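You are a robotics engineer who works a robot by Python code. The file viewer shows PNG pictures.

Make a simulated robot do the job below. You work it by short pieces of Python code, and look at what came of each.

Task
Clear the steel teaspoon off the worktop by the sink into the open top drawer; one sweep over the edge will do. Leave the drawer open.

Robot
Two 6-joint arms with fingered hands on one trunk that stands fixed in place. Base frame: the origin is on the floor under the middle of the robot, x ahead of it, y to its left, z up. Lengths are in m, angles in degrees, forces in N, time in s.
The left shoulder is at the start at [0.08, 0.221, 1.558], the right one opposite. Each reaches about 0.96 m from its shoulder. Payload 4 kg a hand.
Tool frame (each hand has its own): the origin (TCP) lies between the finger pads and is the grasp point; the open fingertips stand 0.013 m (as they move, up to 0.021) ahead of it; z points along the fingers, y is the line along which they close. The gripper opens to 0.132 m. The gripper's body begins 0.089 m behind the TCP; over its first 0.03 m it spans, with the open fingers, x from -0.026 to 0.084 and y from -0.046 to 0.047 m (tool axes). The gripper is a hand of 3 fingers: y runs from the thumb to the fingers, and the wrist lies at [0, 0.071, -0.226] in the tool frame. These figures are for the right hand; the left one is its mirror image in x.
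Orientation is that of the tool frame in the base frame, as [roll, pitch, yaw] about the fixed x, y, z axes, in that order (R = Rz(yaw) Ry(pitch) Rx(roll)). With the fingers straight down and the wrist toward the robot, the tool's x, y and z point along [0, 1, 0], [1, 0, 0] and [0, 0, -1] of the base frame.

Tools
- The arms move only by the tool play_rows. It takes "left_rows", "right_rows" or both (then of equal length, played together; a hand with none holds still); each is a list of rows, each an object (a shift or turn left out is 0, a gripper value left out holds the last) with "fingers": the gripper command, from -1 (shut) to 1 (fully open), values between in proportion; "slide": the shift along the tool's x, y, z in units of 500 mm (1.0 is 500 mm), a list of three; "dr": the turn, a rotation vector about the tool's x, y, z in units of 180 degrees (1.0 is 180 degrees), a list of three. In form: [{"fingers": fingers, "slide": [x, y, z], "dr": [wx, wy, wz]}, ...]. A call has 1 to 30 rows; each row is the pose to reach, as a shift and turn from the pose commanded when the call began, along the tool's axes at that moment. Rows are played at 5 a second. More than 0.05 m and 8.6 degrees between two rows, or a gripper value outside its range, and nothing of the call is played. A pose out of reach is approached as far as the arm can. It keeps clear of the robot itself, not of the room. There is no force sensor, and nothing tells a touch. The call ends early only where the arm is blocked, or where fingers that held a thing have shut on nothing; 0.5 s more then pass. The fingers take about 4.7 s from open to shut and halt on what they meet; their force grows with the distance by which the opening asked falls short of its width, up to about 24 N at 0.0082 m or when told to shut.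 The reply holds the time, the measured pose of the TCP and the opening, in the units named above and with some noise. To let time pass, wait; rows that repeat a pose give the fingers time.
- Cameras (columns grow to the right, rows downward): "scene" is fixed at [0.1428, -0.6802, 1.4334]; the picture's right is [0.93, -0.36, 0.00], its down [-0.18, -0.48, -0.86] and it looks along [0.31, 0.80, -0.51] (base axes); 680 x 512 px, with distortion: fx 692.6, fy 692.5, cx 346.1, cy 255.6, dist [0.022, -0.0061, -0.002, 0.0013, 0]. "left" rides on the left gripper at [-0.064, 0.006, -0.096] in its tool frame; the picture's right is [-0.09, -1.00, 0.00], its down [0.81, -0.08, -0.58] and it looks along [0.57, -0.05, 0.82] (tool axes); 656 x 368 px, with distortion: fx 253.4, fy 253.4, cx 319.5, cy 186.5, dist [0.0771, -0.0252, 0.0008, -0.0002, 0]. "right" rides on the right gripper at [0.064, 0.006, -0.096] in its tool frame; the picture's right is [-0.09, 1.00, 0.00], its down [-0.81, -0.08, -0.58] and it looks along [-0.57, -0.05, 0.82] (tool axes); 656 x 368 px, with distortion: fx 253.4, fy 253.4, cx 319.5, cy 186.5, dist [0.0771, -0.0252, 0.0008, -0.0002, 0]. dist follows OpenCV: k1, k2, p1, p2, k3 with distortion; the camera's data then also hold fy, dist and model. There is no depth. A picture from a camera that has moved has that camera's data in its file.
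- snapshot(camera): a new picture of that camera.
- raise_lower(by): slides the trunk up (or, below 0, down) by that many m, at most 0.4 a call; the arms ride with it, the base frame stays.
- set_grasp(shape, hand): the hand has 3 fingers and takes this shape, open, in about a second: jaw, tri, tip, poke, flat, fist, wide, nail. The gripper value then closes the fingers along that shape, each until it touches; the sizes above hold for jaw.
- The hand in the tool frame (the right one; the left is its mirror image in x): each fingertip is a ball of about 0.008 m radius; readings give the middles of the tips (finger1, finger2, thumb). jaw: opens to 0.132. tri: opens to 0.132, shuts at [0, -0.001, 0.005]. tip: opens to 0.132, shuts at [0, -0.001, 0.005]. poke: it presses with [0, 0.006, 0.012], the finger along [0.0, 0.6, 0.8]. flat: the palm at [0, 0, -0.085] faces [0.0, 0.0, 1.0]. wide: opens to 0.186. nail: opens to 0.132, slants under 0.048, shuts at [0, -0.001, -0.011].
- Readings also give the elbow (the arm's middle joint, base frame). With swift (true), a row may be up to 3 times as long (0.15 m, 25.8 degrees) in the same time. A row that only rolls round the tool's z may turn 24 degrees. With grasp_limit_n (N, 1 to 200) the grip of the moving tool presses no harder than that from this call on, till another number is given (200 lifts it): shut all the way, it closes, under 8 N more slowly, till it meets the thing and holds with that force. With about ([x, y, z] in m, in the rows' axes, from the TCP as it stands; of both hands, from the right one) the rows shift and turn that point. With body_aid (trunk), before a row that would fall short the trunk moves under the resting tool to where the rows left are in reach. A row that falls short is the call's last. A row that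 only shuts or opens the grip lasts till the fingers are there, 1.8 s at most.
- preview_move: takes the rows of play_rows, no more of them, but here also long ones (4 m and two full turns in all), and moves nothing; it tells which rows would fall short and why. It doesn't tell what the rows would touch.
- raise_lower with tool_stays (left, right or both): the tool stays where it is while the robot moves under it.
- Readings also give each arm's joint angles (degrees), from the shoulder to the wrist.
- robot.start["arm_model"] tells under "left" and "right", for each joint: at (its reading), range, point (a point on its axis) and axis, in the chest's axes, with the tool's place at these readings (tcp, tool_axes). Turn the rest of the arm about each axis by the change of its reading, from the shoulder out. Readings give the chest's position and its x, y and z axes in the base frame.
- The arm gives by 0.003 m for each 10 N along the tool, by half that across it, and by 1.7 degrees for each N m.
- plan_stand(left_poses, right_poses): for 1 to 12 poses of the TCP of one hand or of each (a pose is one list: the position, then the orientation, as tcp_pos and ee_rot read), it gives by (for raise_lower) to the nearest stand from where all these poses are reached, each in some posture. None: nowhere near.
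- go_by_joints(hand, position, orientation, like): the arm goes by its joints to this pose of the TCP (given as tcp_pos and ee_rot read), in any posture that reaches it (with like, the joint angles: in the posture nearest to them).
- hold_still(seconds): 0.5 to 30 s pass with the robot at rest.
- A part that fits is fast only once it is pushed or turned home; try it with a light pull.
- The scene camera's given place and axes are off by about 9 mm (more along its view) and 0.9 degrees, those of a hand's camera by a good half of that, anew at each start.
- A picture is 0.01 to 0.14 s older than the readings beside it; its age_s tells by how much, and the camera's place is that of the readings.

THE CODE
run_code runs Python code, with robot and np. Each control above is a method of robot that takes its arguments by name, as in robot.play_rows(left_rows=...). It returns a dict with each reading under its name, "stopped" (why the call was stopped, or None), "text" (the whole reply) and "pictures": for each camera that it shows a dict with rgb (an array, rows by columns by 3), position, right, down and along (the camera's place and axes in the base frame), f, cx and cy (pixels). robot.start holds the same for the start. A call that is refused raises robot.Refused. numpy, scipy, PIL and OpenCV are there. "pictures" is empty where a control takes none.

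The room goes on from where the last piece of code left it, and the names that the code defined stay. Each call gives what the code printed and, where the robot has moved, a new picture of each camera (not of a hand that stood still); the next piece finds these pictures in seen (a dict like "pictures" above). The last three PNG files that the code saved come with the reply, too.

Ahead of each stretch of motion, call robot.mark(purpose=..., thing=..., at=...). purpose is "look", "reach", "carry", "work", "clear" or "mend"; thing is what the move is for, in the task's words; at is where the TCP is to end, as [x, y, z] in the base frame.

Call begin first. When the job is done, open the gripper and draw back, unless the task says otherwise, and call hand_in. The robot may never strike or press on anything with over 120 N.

Request:
begin()

```text
The code runs in /workdir/runs/start0.
t: 0.0
left_tcp_pos: [0.6003, 0.2202, 0.9419]
left_ee_rot: [-179.8, -0.1, 90.0]
left_grip_width: 0.1318
left_shape: jaw
left_fingertips: [[-0.0124, 0.0739, 0.0059], [0.0115, 0.0732, 0.0048], [0.0, -0.0752, 0.0034]]
left_joint angles: [0.0, 38.8, 0.0, 37.2, 0.0, -115.9, 0.0]
left_elbow: [0.3447, 0.2204, 1.2901]
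right_tcp_pos: [0.6003, -0.2216, 0.9424]
right_ee_rot: [-179.9, 0.1, 90.0]
right_grip_width: 0.1319
right_shape: jaw
right_fingertips: [[0.012, 0.0738, 0.005], [-0.0123, 0.0743, 0.0048], [-0.0007, -0.0752, 0.0041]]
right_joint angles: [0.0, 38.8, 0.0, 37.3, 0.0, -115.9, 0.0]
right_elbow: [0.3412, -0.222, 1.2899]
trunk travel left (down, up): [-0.811, 0.029]
chest position: [0.0057, -0.0002, 1.5586]
chest axes: [[1.0, 0.0, -0.0036], [0.0, 1.0, 0.0], [0.0036, 0.0, 1.0]]
at 0 s; pictures: scene, right, left
```

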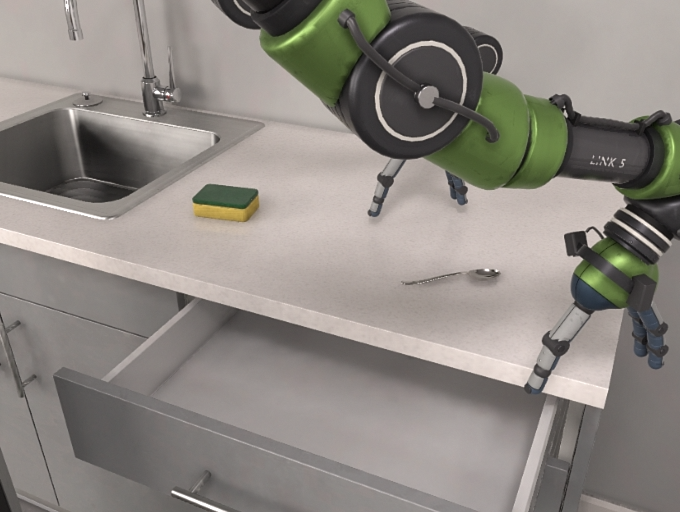

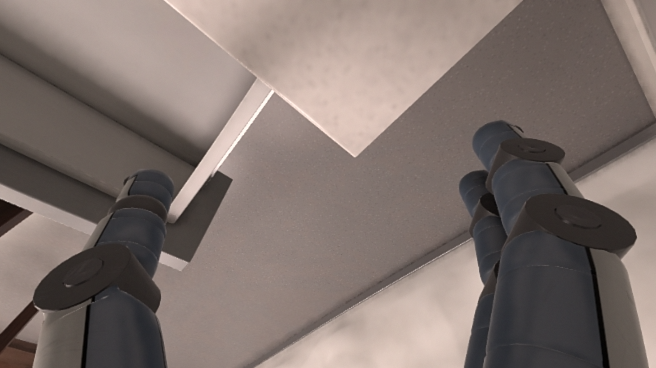

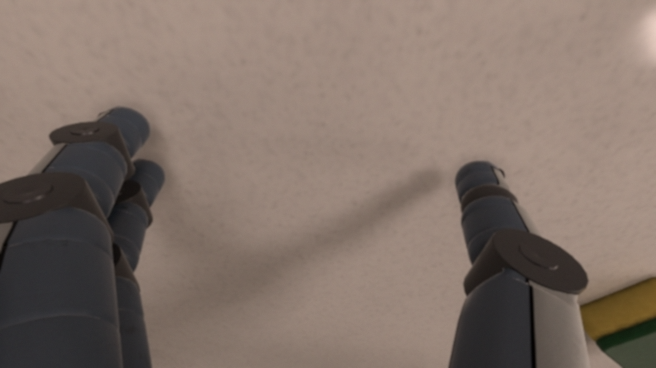

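```python
import cv2
from PIL import Image
S=robot.start
print(S.keys())
for k,p in S['pictures'].items():
    print(k,{a:(b if a!='rgb' else b.shape) for a,b in p.items()})
print(S['arm_model'])
sc=S['pictures']['scene']['rgb']
Image.fromarray(sc).resize((1360,1024),Image.LANCZOS).save('sc.png')
Image.fromarray(sc[240:310,385:525]).resize((1400,700),Image.BICUBIC).save('spoon.png')
Image.fromarray(S['pictures']['right']['rgb']).resize((1312,736),Image.LANCZOS).save('r.png')
```

```text
dict_keys(['stopped', 'text', 't', 'left_tcp_pos', 'left_ee_rot', 'left_grip_width', 'left_shape', 'left_fingertips', 'left_joint angles', 'left_elbow', 'right_tcp_pos', 'right_ee_rot', 'right_grip_width', 'right_shape', 'right_fingertips', 'right_joint angles', 'right_elbow', 'trunk travel left (down, up)', 'chest position', 'chest axes', 'pictures', 'arm_model'])
scene {'position': array([ 0.1428, -0.6802,  1.4334]), 'right': array([ 0.9336, -0.3583,  0.    ]), 'down': array([-0.1824, -0.4752, -0.8607]), 'along': array([ 0.3084,  0.8036, -0.509 ]), 'f': 692.6, 'cx': 346.1, 'cy': 255.6, 'fy': 692.5, 'dist': array([ 0.022 , -0.0061, -0.002 ,  0.0013,  0.    ]), 'model': 'radial', 'age_s': 0.037, 'rgb': (512, 680, 3)}
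right {'position': array([ 0.6052, -0.157 ,  1.0382]), 'right': array([ 0.9956, -0.0943, -0.002 ]), 'down': array([-0.0758, -0.8136,  0.5765]), 'along': array([-0.0559, -0.5737, -0.8172]), 'f': 253.4, 'cx': 319.5, 'cy': 186.5, 'fy': 253.4, 'dist': array([ 0.0771, -0.0252,  0.0008, -0.0002,  0.    ]), 'model': 'radial', 'age_s': 0.023, 'rgb': (368, 656, 3)}
left {'position': array([0.6052, 0.1567, 1.036 ]), 'right': array([-9.958e-01, -9.140e-02,  9.000e-04]), 'down': array([-0.0742,  0.8141,  0.5759]), 'along': array([-0.0533,  0.5735, -0.8175]), 'f': 253.4, 'cx': 319.5, 'cy': 186.5, 'fy': 253.4, 'dist': array([ 0.0771, -0.0252,  0.0008, -0.0002,  0.    ]), 'model': 'radial', 'age_s': 0.04, 'rgb': (368, 656, 3)}
{'left': {'at': [0.0, 38.76, 0.0, 37.23, -0.01, -115.85, 0.0], 'range': [[-107.0, 107.0], [-66.0, 124.0], [0.0, 0.0], [2.0, 147.0], [-164.0, 164.0], [-115.0, 115.0], [-172.0, 172.0]], 'point': [[0.074, 0.2208, 0.104], [0.0744, 0.2208, 0.0004], [0.1452, 0.2208, -0.0871], [0.3397, 0.2208, -0.2673], [0.437, 0.2208, -0.3302], [0.6628, 0.2208, -0.3857], [0.6181, 0.2208, -0.4396]], 'axis': [[-0.0036, 0.0, 1.0], [0.0, -1.0, 0.0], [0.0, 0.0, 0.0], [0.0, -1.0, 0.0], [-0.9711, 0.0, 0.2386], [0.0, -1.0, -0.0001], [0.6382, -0.0001, 0.7699]], 'slides': [False, False, False, False, False, False, False], 'tcp': [0.5935, 0.2208, -0.6118], 'tool_axes': [[0.0001, 1.0, 0.0001], [1.0, -0.0001, 0.006], [0.006, 0.0001, -1.0]]}, 'right': {'at': [0.0, 38.76, 0.0, 37.32, 0.0, -115.94, 0.0], 'range': [[-107.0, 107.0], [-66.0, 124.0], [0.0, 0.0], [2.0, 147.0], [-164.0, 164.0], [-115.0, 115.0], [-172.0, 172.0]], 'point': [[0.074, -0.2208, 0.104], [0.0744, -0.2208, 0.0004], [0.1452, -0.2208, -0.0871], [0.3397, -0.2209, -0.2673], [0.437, -0.2209, -0.3301], [0.663, -0.2209, -0.3853], [0.6183,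 -0.2209, -0.4392]], 'axis': [[0.0036, 0.0, -1.0], [-0.0001, -1.0, 0.0], [0.0, 0.0, 0.0], [-0.0001, -1.0, 0.0], [0.9715, -0.0001, -0.2372], [-0.0001, -1.0, 0.0001], [-0.6382, 0.0, -0.7698]], 'slides': [False, False, False, False, False, False, False], 'tcp': [0.5936, -0.2209, -0.6113], 'tool_axes': [[0.0001, 1.0, -0.0001], [1.0, -0.0001, 0.0059], [0.0059, -0.0001, -1.0]]}}
at 0 s; pictures: sc.png, spoon.png, r.png
```

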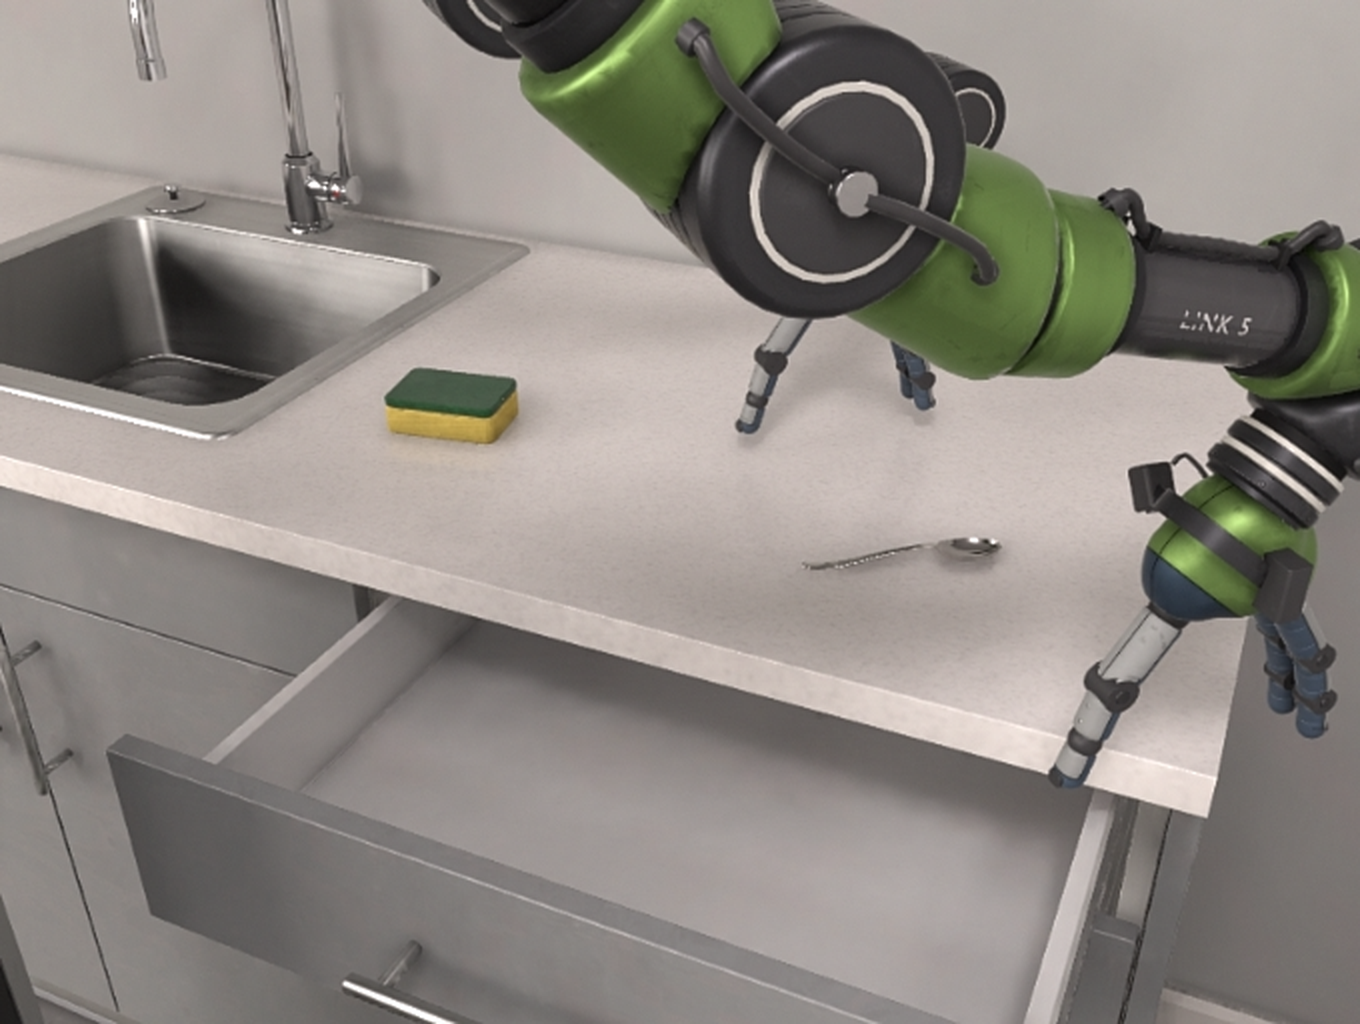

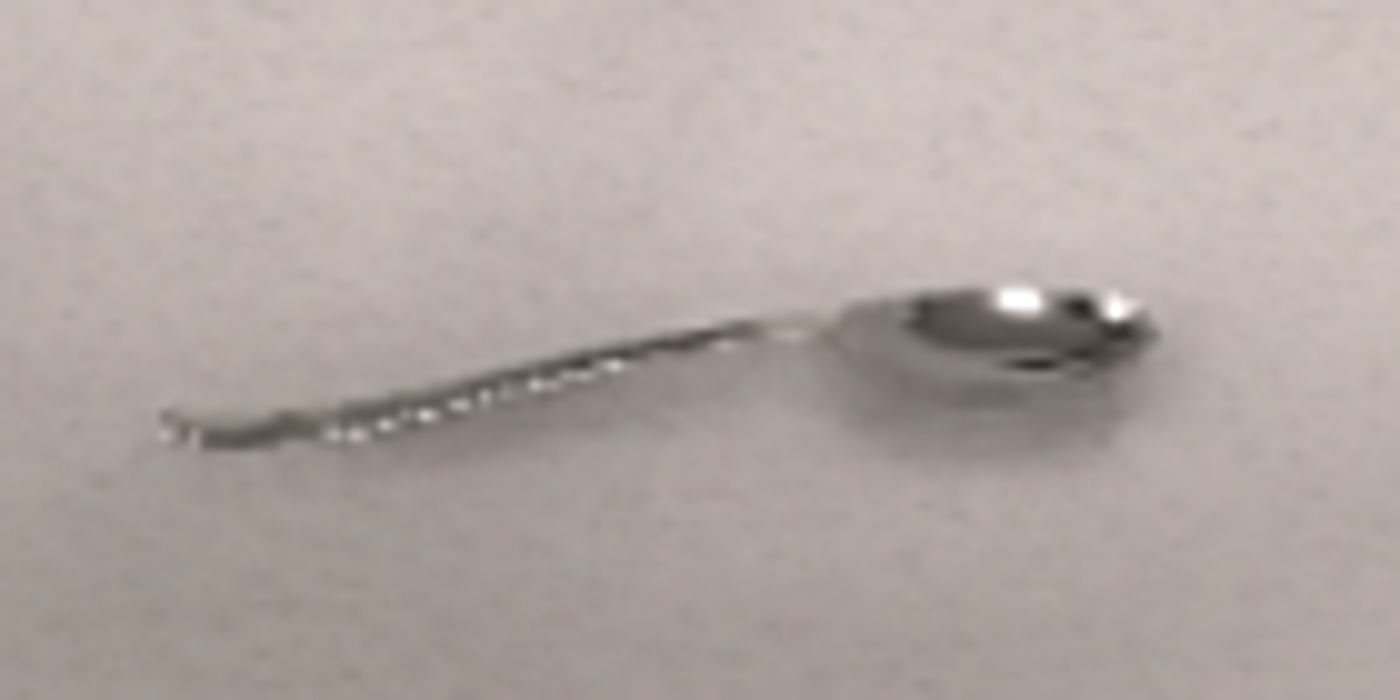

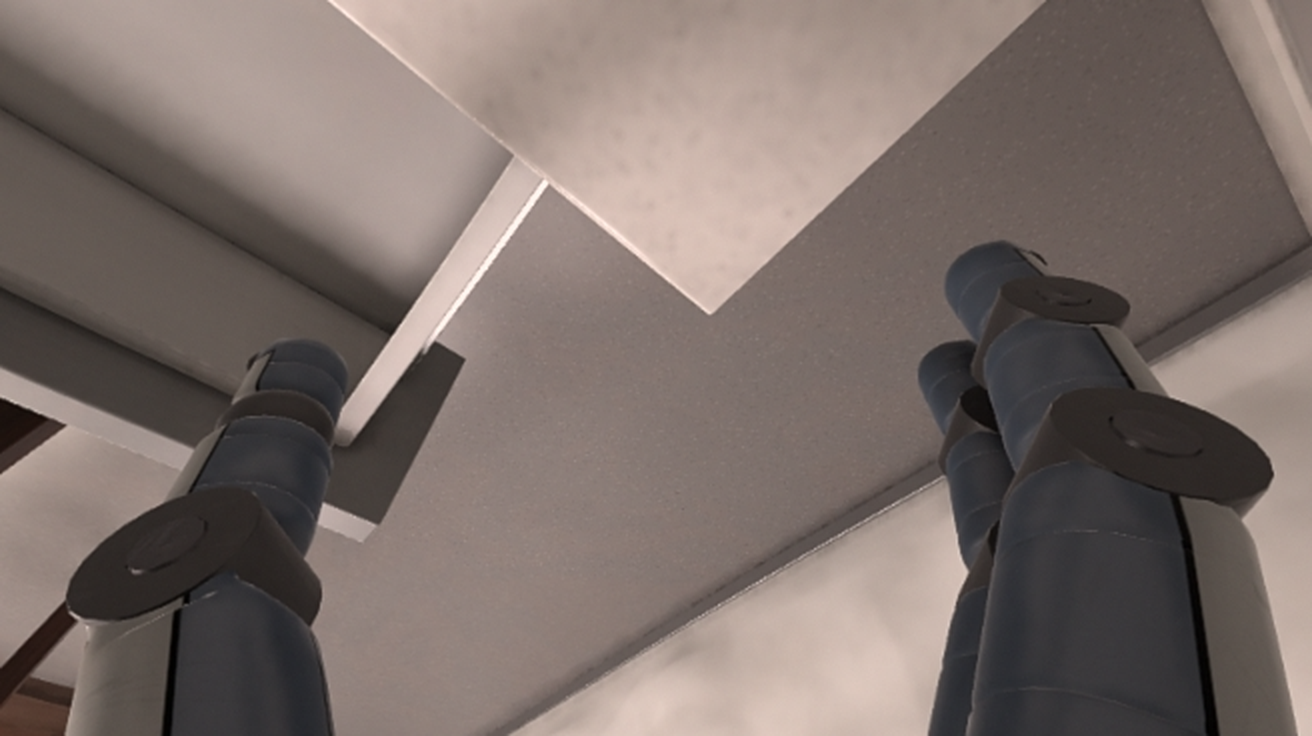

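```python
from scipy.spatial.transform import Rotation as Rot
def K(p): return np.array([[p['f'],0,p['cx']],[0,p.get('fy',p['f']),p['cy']],[0,0,1]])
def Rc(p): return np.array([p['right'],p['down'],p['along']]).T
def ray(p,uv):
    n=cv2.undistortPoints(np.array([[uv]],float),K(p),np.array(p['dist']))[0,0]
    d=Rc(p)@np.array([n[0],n[1],1]); return np.array(p['position']),d/np.linalg.norm(d)
def proj(p,X):
    x=Rc(p).T@(np.array(X)-p['position'])
    return cv2.projectPoints(x[None].astype(float),np.zeros(3),np.zeros(3),K(p),np.array(p['dist']))[0][0,0]
def onz(p,uv,z):
    o,d=ray(p,uv); return o+d*(z-o[2])/d[2]
def tri(*rs):
    A=np.zeros((3,3));b=np.zeros(3)
    for o,d in rs:
        M=np.eye(3)-np.outer(d,d);A+=M;b+=M@o
    X=np.linalg.solve(A,b)
    return X,[np.linalg.norm(np.cross(X-o,d)) for o,d in rs]
def Rt(e): return Rot.from_euler('xyz',e,degrees=True).as_matrix()
P=S['pictures']
np.set_printoptions(precision=4,suppress=True)
for h in ['left','right']:
    R=Rt(S[h+'_ee_rot'])
    for t in S[h+'_fingertips']:
        X=np.array(S[h+'_tcp_pos'])+R@t
        print(h,X,proj(P['scene'],X),proj(P[h],X))
print(tri(ray(P['scene'],(608.3,388.7)),ray(P['right'],(355.3,156.8))))
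def crop(img,x0,y0,x1,y1,s,name,pts=[]):
    im=np.array(Image.fromarray(img[y0:y1,x0:x1]).resize(((x1-x0)*s,(y1-y0)*s),Image.BICUBIC))
    for u,v in pts:
        cv2.drawMarker(im,(int((u-x0+.5)*s),int((v-y0+.5)*s)),(255,0,0),cv2.MARKER_CROSS,14,1)
    Image.fromarray(im).save(name)
tips=[proj(P['scene'],np.array(S[h+'_tcp_pos'])+Rt(S[h+'_ee_rot'])@t) for h in ['left','right'] for t in S[h+'_fingertips']]
crop(sc,510,320,680,430,8,'a.png',tips)
crop(sc,350,160,490,240,8,'b.png',tips)
Image.fromarray(P['left']['rgb']).resize((1312,736),Image.LANCZOS).save('l.png')
```

```text
left [0.6742 0.2078 0.9357] [455.2558 200.024 ] [140.9042 134.9163]
left [0.6735 0.2317 0.9369] [447.9438 193.5468] [157.633  184.2159]
left [0.5251 0.2202 0.9388] [367.8382 210.0477] [479.2062 190.1329]
right [ 0.6741 -0.2096  0.9373] [632.928  348.5769] [496.598  137.0863]
right [ 0.6746 -0.2339  0.9375] [648.5307 361.0314] [481.8672 184.9978]
right [ 0.5251 -0.2223  0.9384] [527.6124 385.9169] [165.184  190.1242]
(array([ 0.6227, -0.2312,  0.9103]), [np.float64(0.004721614778523263), np.float64(0.004721614778523185)])
at 0 s; pictures: a.png, b.png, l.png
```

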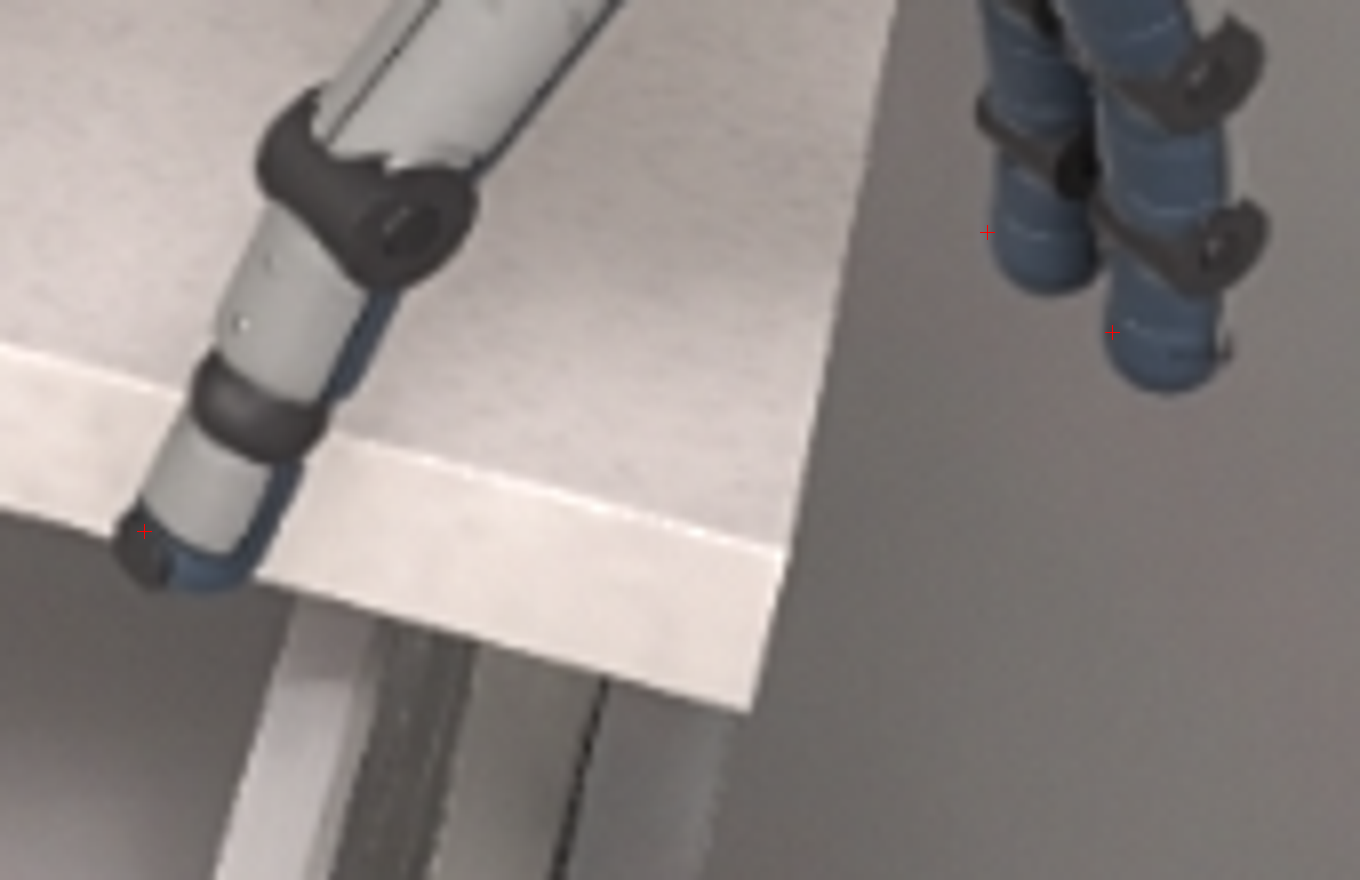

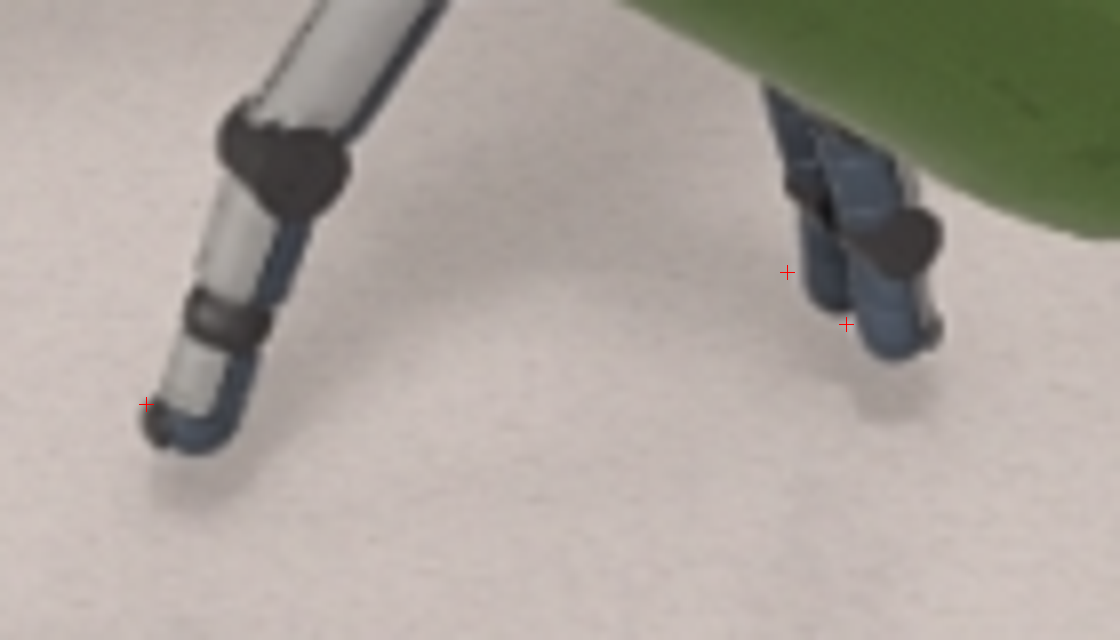

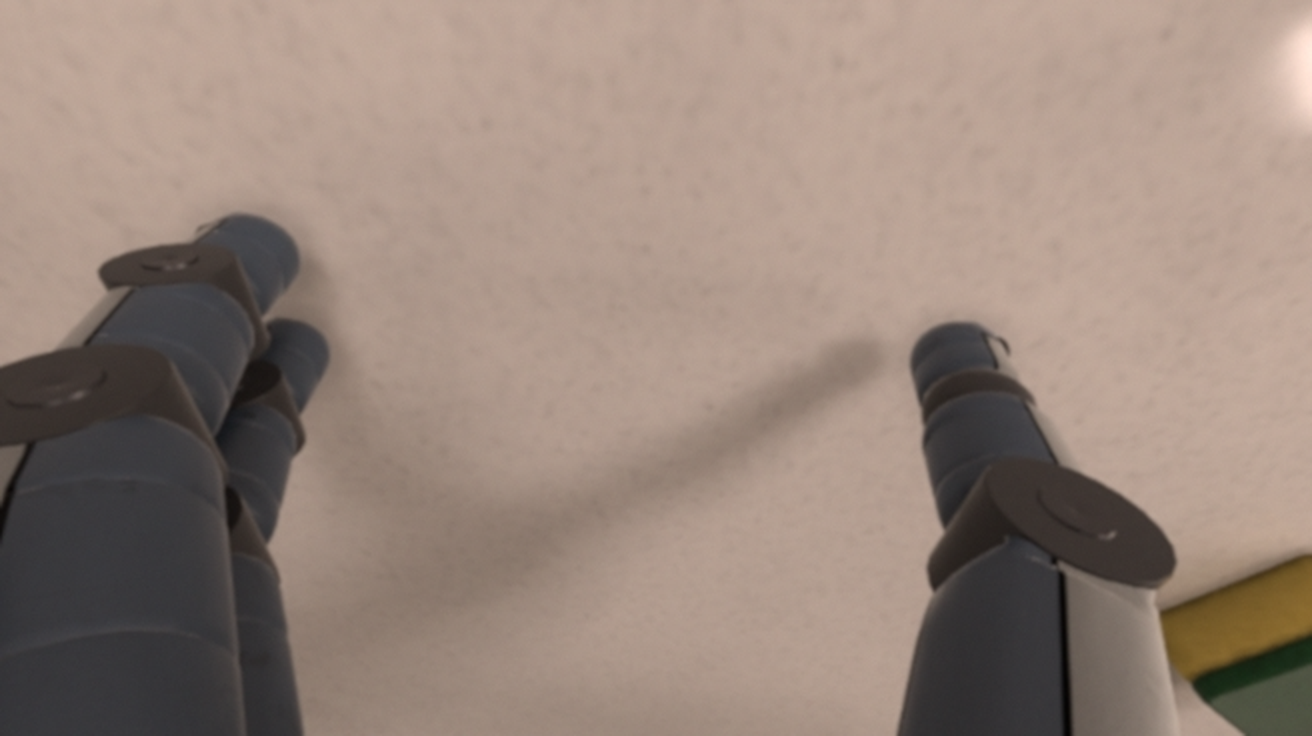

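```python
def avg(cam,n=6):
    ims=[robot.snapshot(camera=cam) for i in range(n)]
    p=dict(ims[-1]['pictures'][cam])
    p['rgb']=np.mean([i['pictures'][cam]['rgb'] for i in ims],0).round().astype(np.uint8)
    for k in ['position','right','down','along']:
        p[k]=np.mean([i['pictures'][cam][k] for i in ims],0)
    return p,ims
A0={}
for c in ['scene','right','left']:
    A0[c],ims=avg(c)
print(ims[-1]['text'])
for c in A0: print(c,[A0[c][k] for k in ['position','right','down','along']])
for name,uv in dict(corner=(608.3,388.7),edgeL=(0,229),edgeM=(300,306.5),side=(622,320),h=(402,283),neck=(464,273),bowl=(485,274),tip=(500,273),sponge=(224,220)).items():
    print(name,onz(P['scene'],(uv[0]-6.4,uv[1]-1),0.915))
crop(A0['right']['rgb'],440,105,580,225,8,'a.png')
crop(A0['right']['rgb'],90,150,200,240,8,'b.png')
crop(A0['scene']['rgb'],0,220,340,512,4,'c.png')
```

```text
taken
scene [array([ 0.1428, -0.6802,  1.4334]), array([ 0.9336, -0.3583,  0.    ]), array([-0.1824, -0.4752, -0.8607]), array([ 0.3084,  0.8036, -0.509 ])]
right [array([ 0.6052, -0.157 ,  1.0382]), array([ 0.9956, -0.0943, -0.002 ]), array([-0.0758, -0.8136,  0.5765]), array([-0.0559, -0.5737, -0.8172])]
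left [array([0.6052, 0.1567, 1.036 ]), array([-0.9958, -0.0914,  0.0009]), array([-0.0742,  0.8141,  0.5759]), array([-0.0533,  0.5735, -0.8175])]
corner [ 0.6181 -0.2323  0.915 ]
edgeL [-0.0295  0.4148  0.915 ]
edgeM [0.3466 0.0429 0.915 ]
side [ 0.7191 -0.1322  0.915 ]
h [0.495  0.0468 0.915 ]
neck [0.5876 0.0392 0.915 ]
bowl [0.6138 0.0263 0.915 ]
tip [0.6349 0.021  0.915 ]
sponge [0.3048 0.3207 0.915 ]
at 0 s; pictures: a.png, b.png, c.png
```

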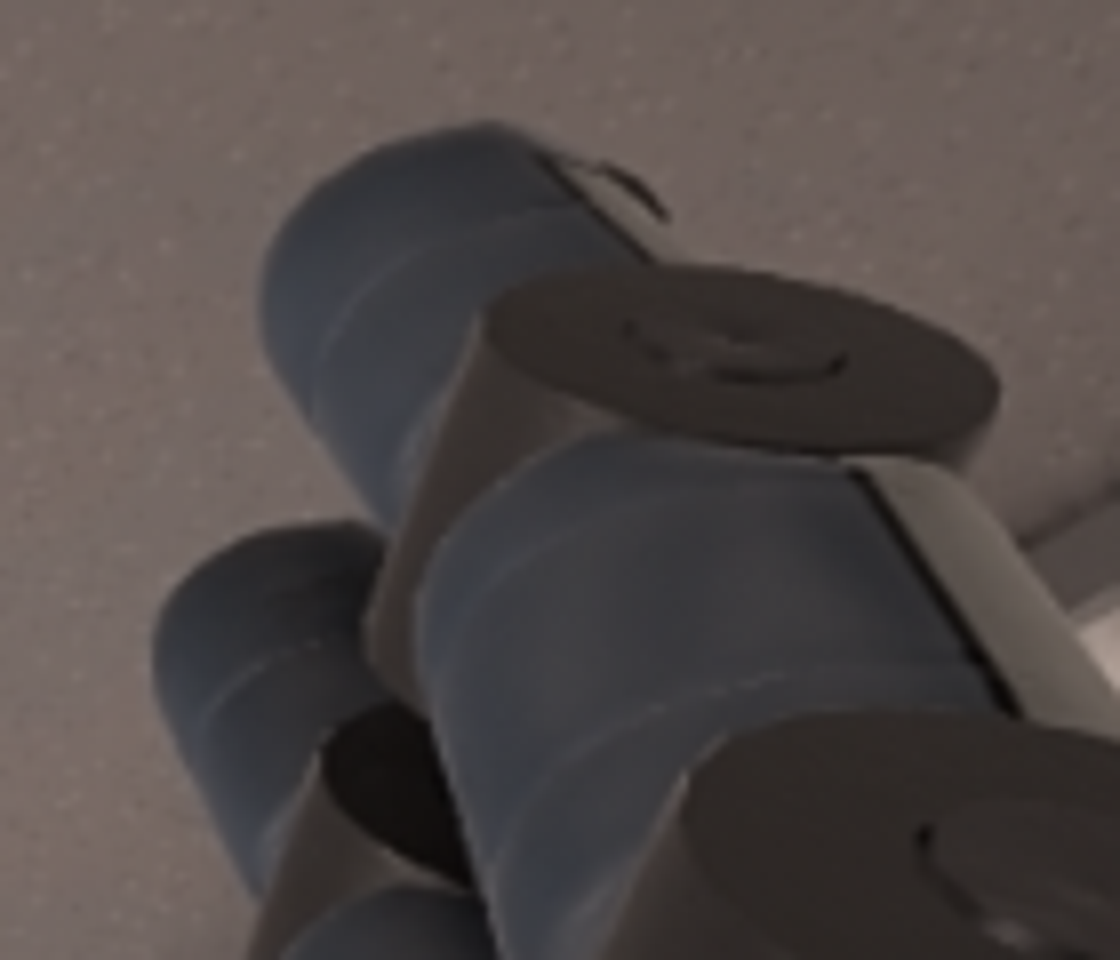

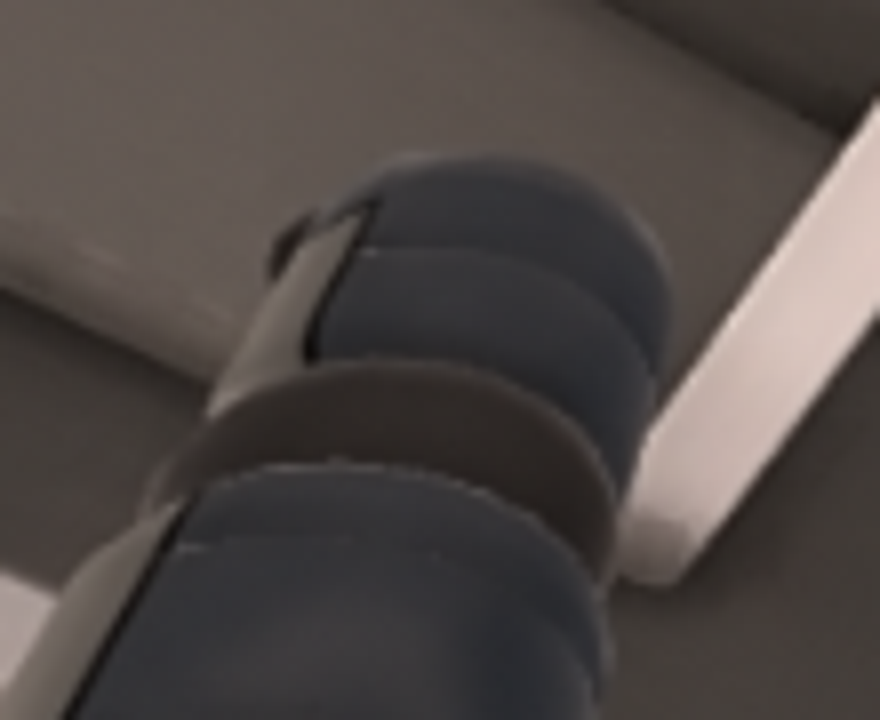

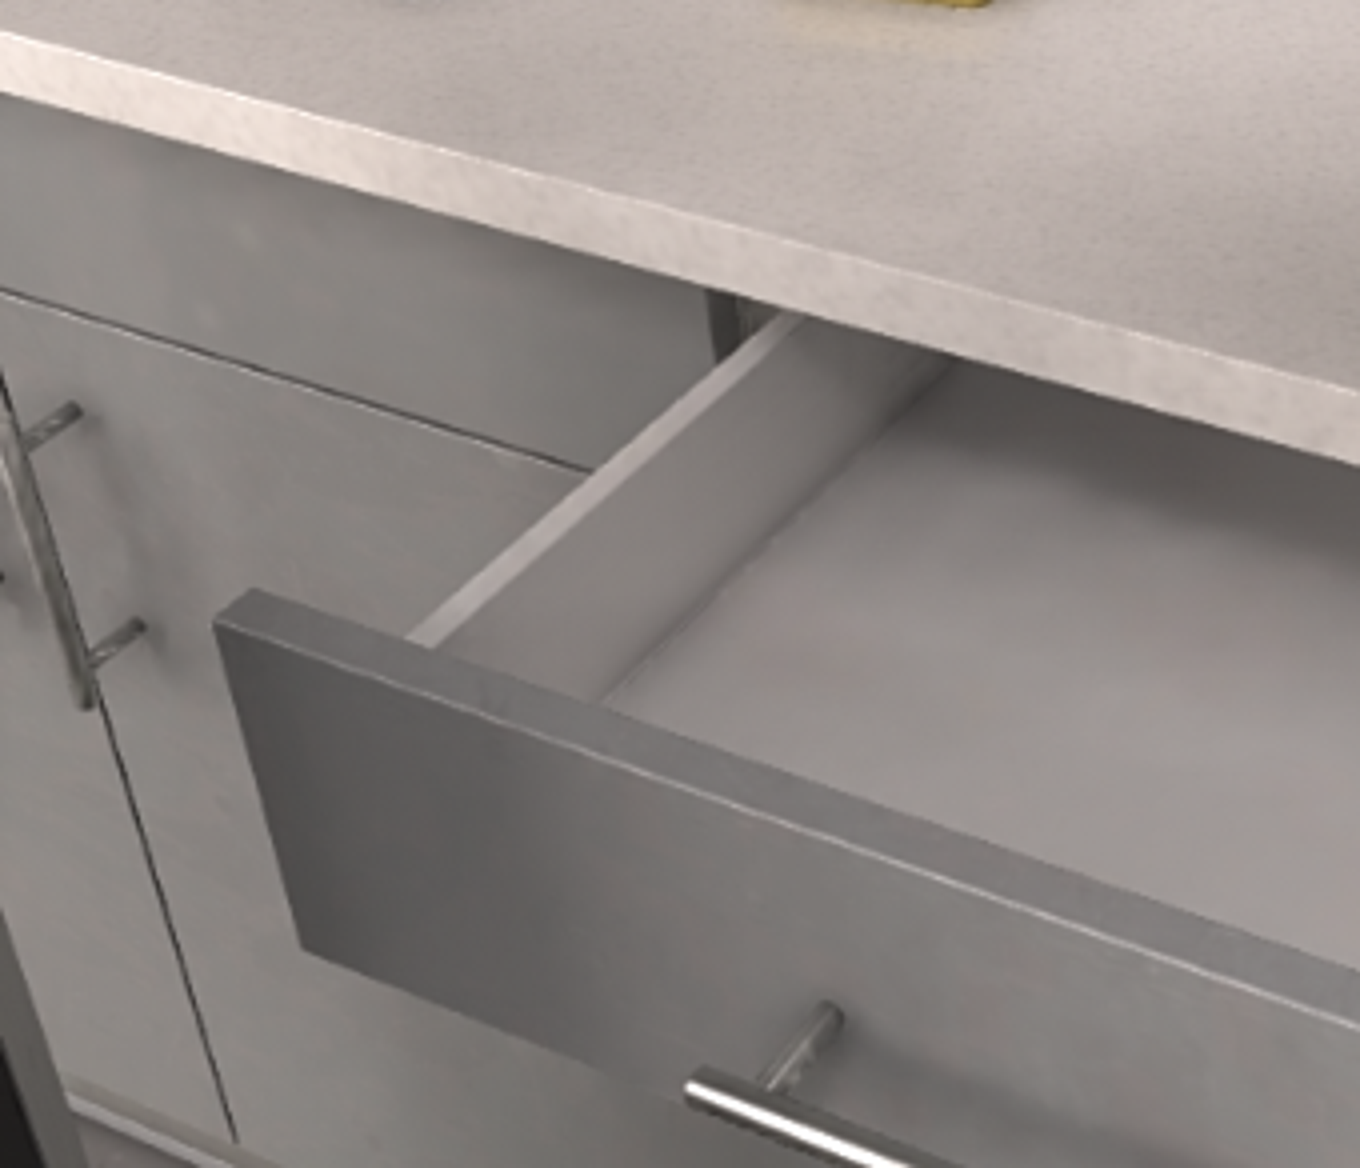

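```python
from scipy.optimize import least_squares
from scipy.ndimage import map_coordinates, gaussian_filter1d
def edgepts(img,a,b,n=12,w=4,mode='grad'):
    g=img.astype(float).mean(2);a=np.array(a,float);b=np.array(b,float)
    t=(b-a)/np.linalg.norm(b-a);nn=np.array([-t[1],t[0]]);out=[]
    ss=np.arange(-w,w+.01,.1)
    for f in np.linspace(0,1,n):
        c=a+(b-a)*f
        pr=np.mean([map_coordinates(g,[(c+k*t)[1]+ss*nn[1],(c+k*t)[0]+ss*nn[0]],order=3,mode='nearest') for k in range(-3,4)],0)
        pr=gaussian_filter1d(pr,3)
        i=np.argmax(np.abs(np.gradient(pr))) if mode=='grad' else np.argmax(pr)
        out.append(c+ss[i]*nn)
    return np.array(out)
sA=A0['scene']['rgb'];rA=A0['right']['rgb']
E={}
E['s_front']=np.vstack([edgepts(sA,(5,229),(200,280.5),8,mode='peak',w=3),edgepts(sA,(450,346.7),(525,366.5),4,mode='peak',w=3),edgepts(sA,(560,375.8),(602,387),4,mode='peak',w=3)])
E['s_side']=edgepts(sA,(609,383),(621.5,320),6)
E['r_front']=edgepts(rA,(280,95),(348,151),6)
E['r_side']=edgepts(rA,(362,151),(517,5),10)
for k,v in E.items():
    X=np.array([onz(P['scene' if k[0]=='s' else 'right'],u,0.915) for u in v])
    print(k,(X[:,0]+X[:,1]) if 'front' in k else X[:,0]-X[:,1])
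def c2(x0,y0,s,L): return [(x0+u/s-.5,y0+v/s-.5) for u,v in L]
sil_r0=[c2(440,105,8,[(258,300),(275,235),(330,178),(400,138)]),c2(440,105,8,[(152,655),(170,595),(230,545),(320,520)]),c2(90,150,8,[(672,300),(650,225),(590,178),(500,154)])]
tipsR=np.array([[0.012,0.074,0.005],[-0.012,0.074,0.005],[0,-0.075,0.004]]);tipsL=tipsR*[-1,1,1]
W0={h:np.array(S[h+'_tcp_pos'])+(Rt(S[h+'_ee_rot'])@t.T).T for h,t in [('right',tipsR),('left',tipsL)]}
sobs=list(zip(W0['right'],[(640.4,349.9),(654.9,361.75),(534.1,386.4)]))+list(zip(W0['left'],[(461.1,200.4),(454,194.5),(374.1,211.6)]))
def adj(p,d):
    q=dict(p);R=Rc(p);R2=R@Rot.from_rotvec(d[3:6]).as_matrix()
    q['position']=p['position']+R@d[:3];q['right'],q['down'],q['along']=R2.T;return q
def res(x):
    s=adj(P['scene'],x[:6]);r=adj(P['right'],x[6:12]);cx,cy,z,a=x[12:16]
    o=list(x[:3]/[.005,.005,.009])+list(x[3:6]/np.radians(.55))+list(x[6:9]/[.003,.003,.005])+list(x[9:12]/np.radians(.35))
    for X,uv in sobs:o+=list((proj(s,X)-uv)/.5)
    for X,L in zip(W0['right'],sil_r0):
        for uv in L:
            oo,d=ray(r,uv);o.append((np.linalg.norm(np.cross(X-oo,d))-x[16])/.0007)
    o.append((x[16]-.0083)/.0005)
    n=np.array([np.cos(a),np.sin(a),0]);e=np.array([-n[1],n[0],0])
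    for k,v in E.items():
        for u in v:
            X=onz(s if k[0]=='s' else r,u,z)-[cx,cy,z]
            o.append(X@(n if 'front' in k else e)/(.0015 if k[0]=='s' else .0007))
    return np.array(o)
x0=np.r_[np.zeros(12),.618,-.232,.915,np.pi/4,.008]
f=least_squares(res,x0,x_scale=.01,loss='soft_l1',diff_step=None);x=f.x
print(x,np.degrees(x[15]),f.cost);print(np.sqrt(np.diag(np.linalg.inv(f.jac.T@f.jac))))
crop(A0['left']['rgb'],50,95,190,215,8,'a.png')
crop(A0['left']['rgb'],400,140,540,240,8,'b.png')
crop(sA,390,255,510,300,12,'c.png')
```

```text
s_front [0.3904 0.3899 0.3897 0.3899 0.3898 0.3899 0.3891 0.389  0.3866 0.3868
 0.3867 0.3866 0.3861 0.3862 0.3863 0.3861]
s_side [0.8595 0.8598 0.86   0.8604 0.8606 0.861 ]
r_front [0.3932 0.393  0.3928 0.3926 0.3924 0.3921]
r_side [0.8438 0.844  0.8444 0.8447 0.8449 0.8451 0.8453 0.8455 0.8457 0.8458]
[-0.0016 -0.0001 -0.0015  0.0016 -0.0073  0.0013  0.0027 -0.0004  0.0036
 -0.0005  0.0018 -0.0141  0.6205 -0.2284  0.9105  0.7811  0.0081] 44.75189707000753 4.852089855326074
[0.0027 0.0026 0.0021 0.0023 0.0025 0.0029 0.001  0.0009 0.0011 0.0058
 0.0061 0.0046 0.0005 0.0005 0.0006 0.0035 0.0005]
at 0 s; pictures: a.png, b.png, c.png
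```

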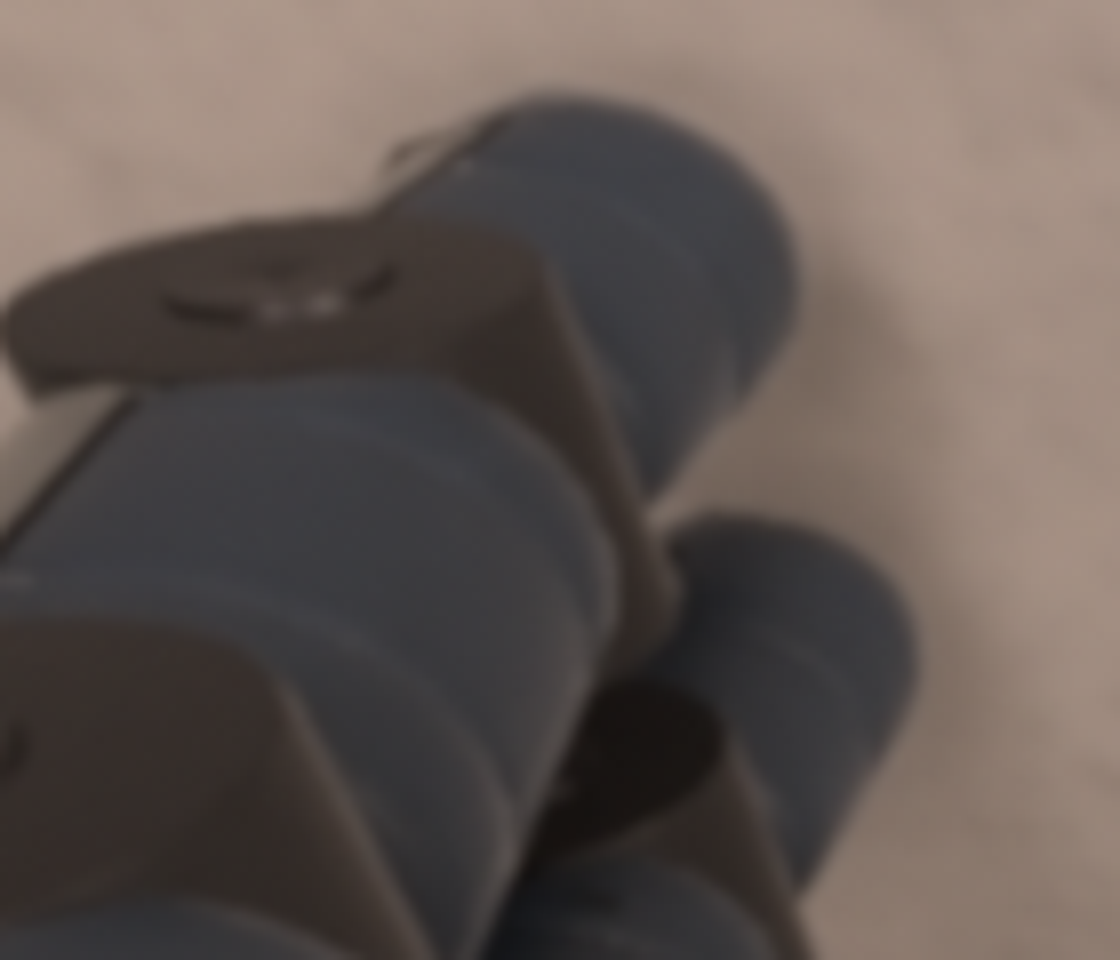

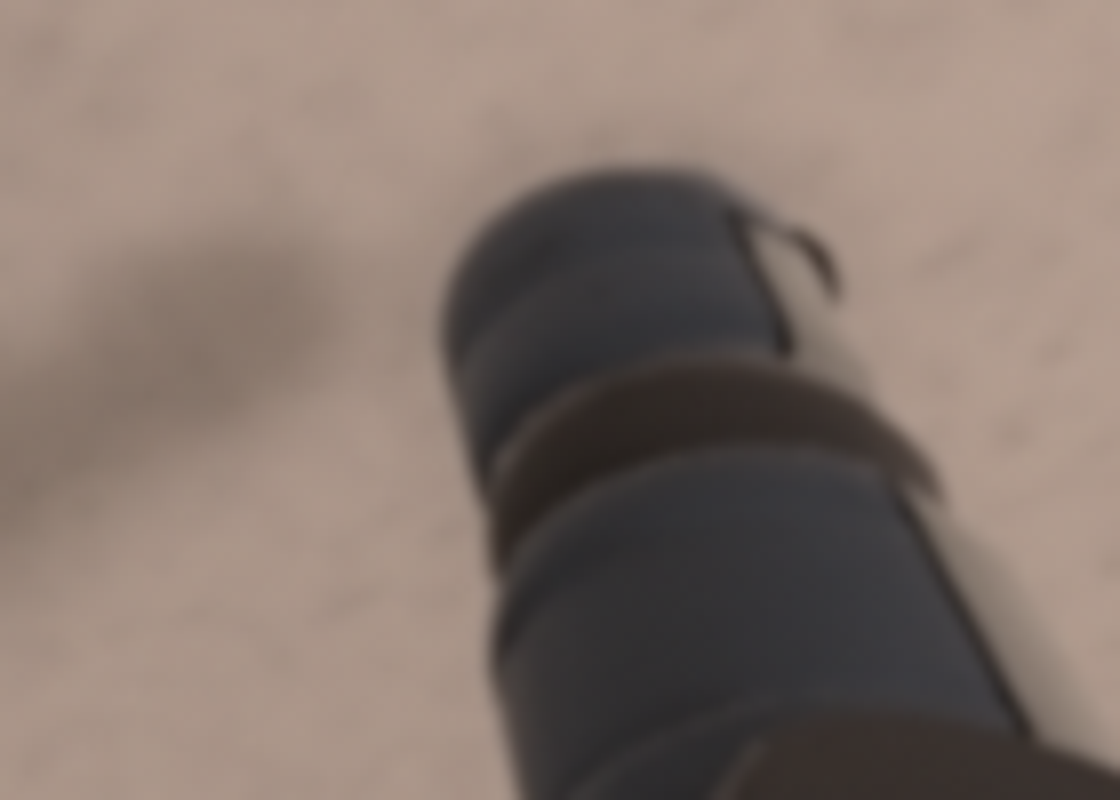

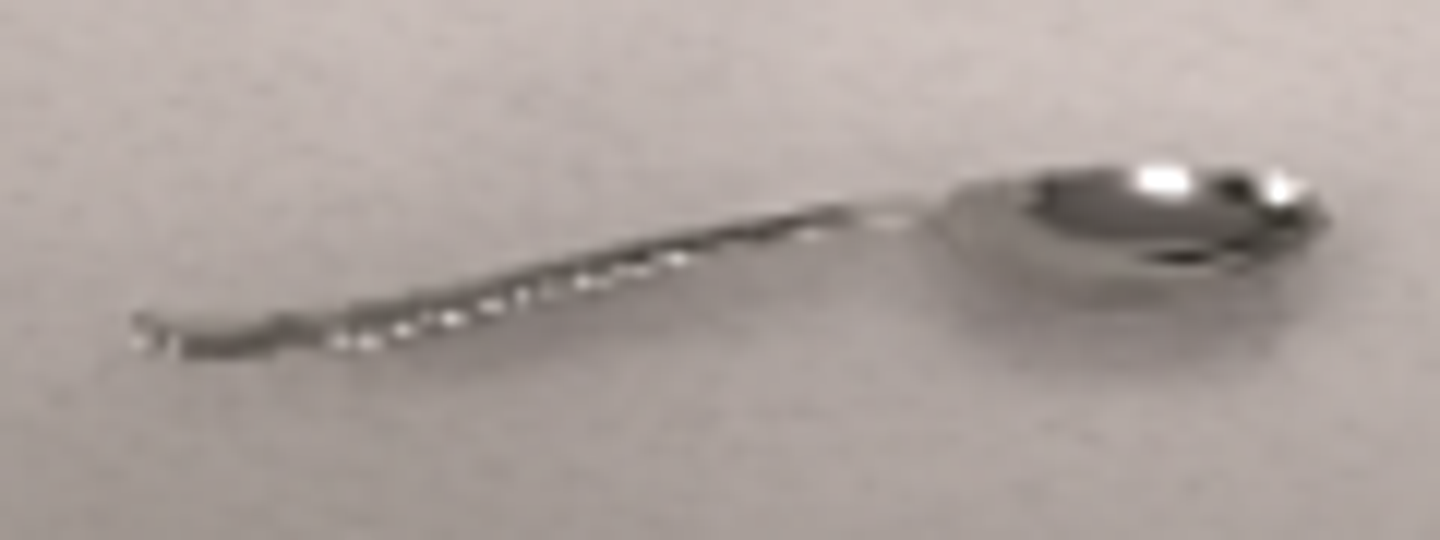

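```python
SC=adj(P['scene'],x[:6]);dR=x[6:12].copy();RC0=adj(P['right'],dR);ZT=x[14];C0=np.array([x[12],x[13],ZT])
nn=np.array([1,1,0])/2**.5;ee=np.array([-1,1,0])/2**.5
def sd(X): return np.array([(X-C0)@ee,(X-C0)@nn,X[2]])
for nm,uv,h in [('end',(135,330),.004),('low',(230,340),.002),('mid',(560,280),.006),('neck',(880,212),.013),('bowl',(1130,215),.009),('tip',(1330,220),.009)]:
    X=onz(SC,c2(390,255,12,[uv])[0],ZT+h);print(nm,X,sd(X))
for nm,uv,z in [('frontL in',(62.5,366.5),.875),('front mid in',(339,461.5),.875),('sideL',(200,298.5),.85),('sideR',(546,396),.85),('sideR2',(514,510),.85)]:
    print(nm,sd(onz(SC,uv,z)))
print('sideR',sd(onz(RC0,(257,78),.85)),sd(onz(RC0,(168,212),.85)))
def mkrows(p0,R0,poses):
    rows=[]
    for p,R,g in poses:
        r={'slide':(R0.T@(np.array(p)-p0)/.5).tolist(),'dr':(Rot.from_matrix(R0.T@R).as_rotvec()/np.pi).tolist()}
        if g is not None:r['fingers']=float(g)
        rows.append(r)
    return rows
def D(y): return Rt([180,0,y])
def pv(h,L):
    r=robot.preview_move(**{h+'_rows':mkrows(np.array(S[h+'_tcp_pos']),Rt(S[h+'_ee_rot']),[(p,D(y),None) for p,y in L])})
    print(h,r['text'],'\n')
for y in [85,70,55]:
    pv('left',[([.58,.07,.94],y),([.575,.055,.93],y),([.52,0,.93],y),([.48,-.04,.93],y),([.44,-.08,.93],y)])
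for y in [75,60,45]:
    pv('right',[([.6,-.1,.98],y),([.595,.06,.97],y),([.595,.06,.93],y),([.52,0,.93],y),([.44,-.08,.93],y)])
```

```text
end [0.4952 0.0506 0.9145] [0.2858 0.1087 0.9145]
low [0.5059 0.0475 0.9125] [0.2761 0.1141 0.9125]
mid [0.5443 0.0399 0.9165] [0.2435 0.1358 0.9165]
neck [0.5802 0.03   0.9235] [0.2112 0.1542 0.9235]
bowl [0.6104 0.0244 0.9195] [0.1859 0.1716 0.9195]
tip [0.6315 0.0151 0.9195] [0.1643 0.1799 0.9195]
frontL in [ 0.6246 -0.1887  0.875 ]
front mid in [ 0.2429 -0.1891  0.875 ]
sideL [0.579  0.0382 0.85  ]
sideR [0.0648 0.0322 0.85  ]
sideR2 [ 0.0631 -0.1536  0.85  ]
sideR [ 0.0653 -0.0195  0.85  ] [ 0.0642 -0.1761  0.85  ]
left left hand would fall short: row 1, 3, 4, 5 (row 1: joint 5 at its end (1 is at the shoulder); short by 0.123 m and 4.0 degrees; no clear posture reaches the last pose from here; it does with the tool turned by [10.0, -11.0, 0.0] degrees about the base axes; with body_aid the robot looks for a place from which the rows are in reach)
left fingertips at the last pose, as now bent (base frame): [[0.511, -0.098, 0.927], [0.513, -0.074, 0.927], [0.363, -0.073, 0.927]] 

left left hand would fall short: row 1, 3, 4, 5 (row 1: joint 5 at its end (1 is at the shoulder); short by 0.123 m and 16.0 degrees; no clear posture reaches the last pose from here; it does with the tool turned by [-5.0, -14.0, 0.0] degrees about the base axes; with body_aid the robot looks for a place from which the rows are in reach)
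left fingertips at the last pose, as now bent (base frame): [[0.503, -0.116, 0.927], [0.512, -0.093, 0.927], [0.368, -0.054, 0.927]] 

left left hand would fall short: row 1, 3, 4, 5 (row 1: joint 5 at its end (1 is at the shoulder); short by 0.121 m and 28.0 degrees; no clear posture reaches the last pose from here; it does with the tool turned by [-9.0, -12.0, 0.0] degrees about the base axes; with body_aid the robot looks for a place from which the rows are in reach)
left fingertips at the last pose, as now bent (base frame): [[0.492, -0.132, 0.927], [0.505, -0.112, 0.927], [0.377, -0.036, 0.927]] 

right right hand would fall short: row 1, 2, 3, 5 (row 1: joint 5 at its end (1 is at the shoulder); short by 0.117 m and 14.0 degrees; no clear posture reaches the last pose from here; it does with the tool turned by [7.0, -13.0, 0.0] degrees about the base axes; with body_aid the robot looks for a place from which the rows are in reach)
right fingertips at the last pose, as now bent (base frame): [[0.513, -0.087, 0.927], [0.507, -0.11, 0.927], [0.366, -0.06, 0.927]] 

right right hand would fall short: row 1, 3, 5 (row 1: joint 5 at its end (1 is at the shoulder); short by 0.117 m and 28.0 degrees; no clear posture reaches the last pose from here; it does with the tool turned by [13.0, -8.0, 0.0] degrees about the base axes; with body_aid the robot looks for a place from which the rows are in reach)
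right fingertips at the last pose, as now bent (base frame): [[0.508, -0.106, 0.927], [0.496, -0.127, 0.926], [0.373, -0.042, 0.927]] 

right right hand would fall short: row 1, 3 (row 1: joint 5 at its end (1 is at the shoulder); short by 0.117 m and 42.0 degrees; another posture of the arm reaches the last pose; with body_aid the robot looks for a place from which the rows are in reach)
right fingertips at the last pose, as now bent (base frame): [[0.499, -0.123, 0.926], [0.482, -0.14, 0.926], [0.385, -0.026, 0.927]]
at 0 s; pictures: scene
```

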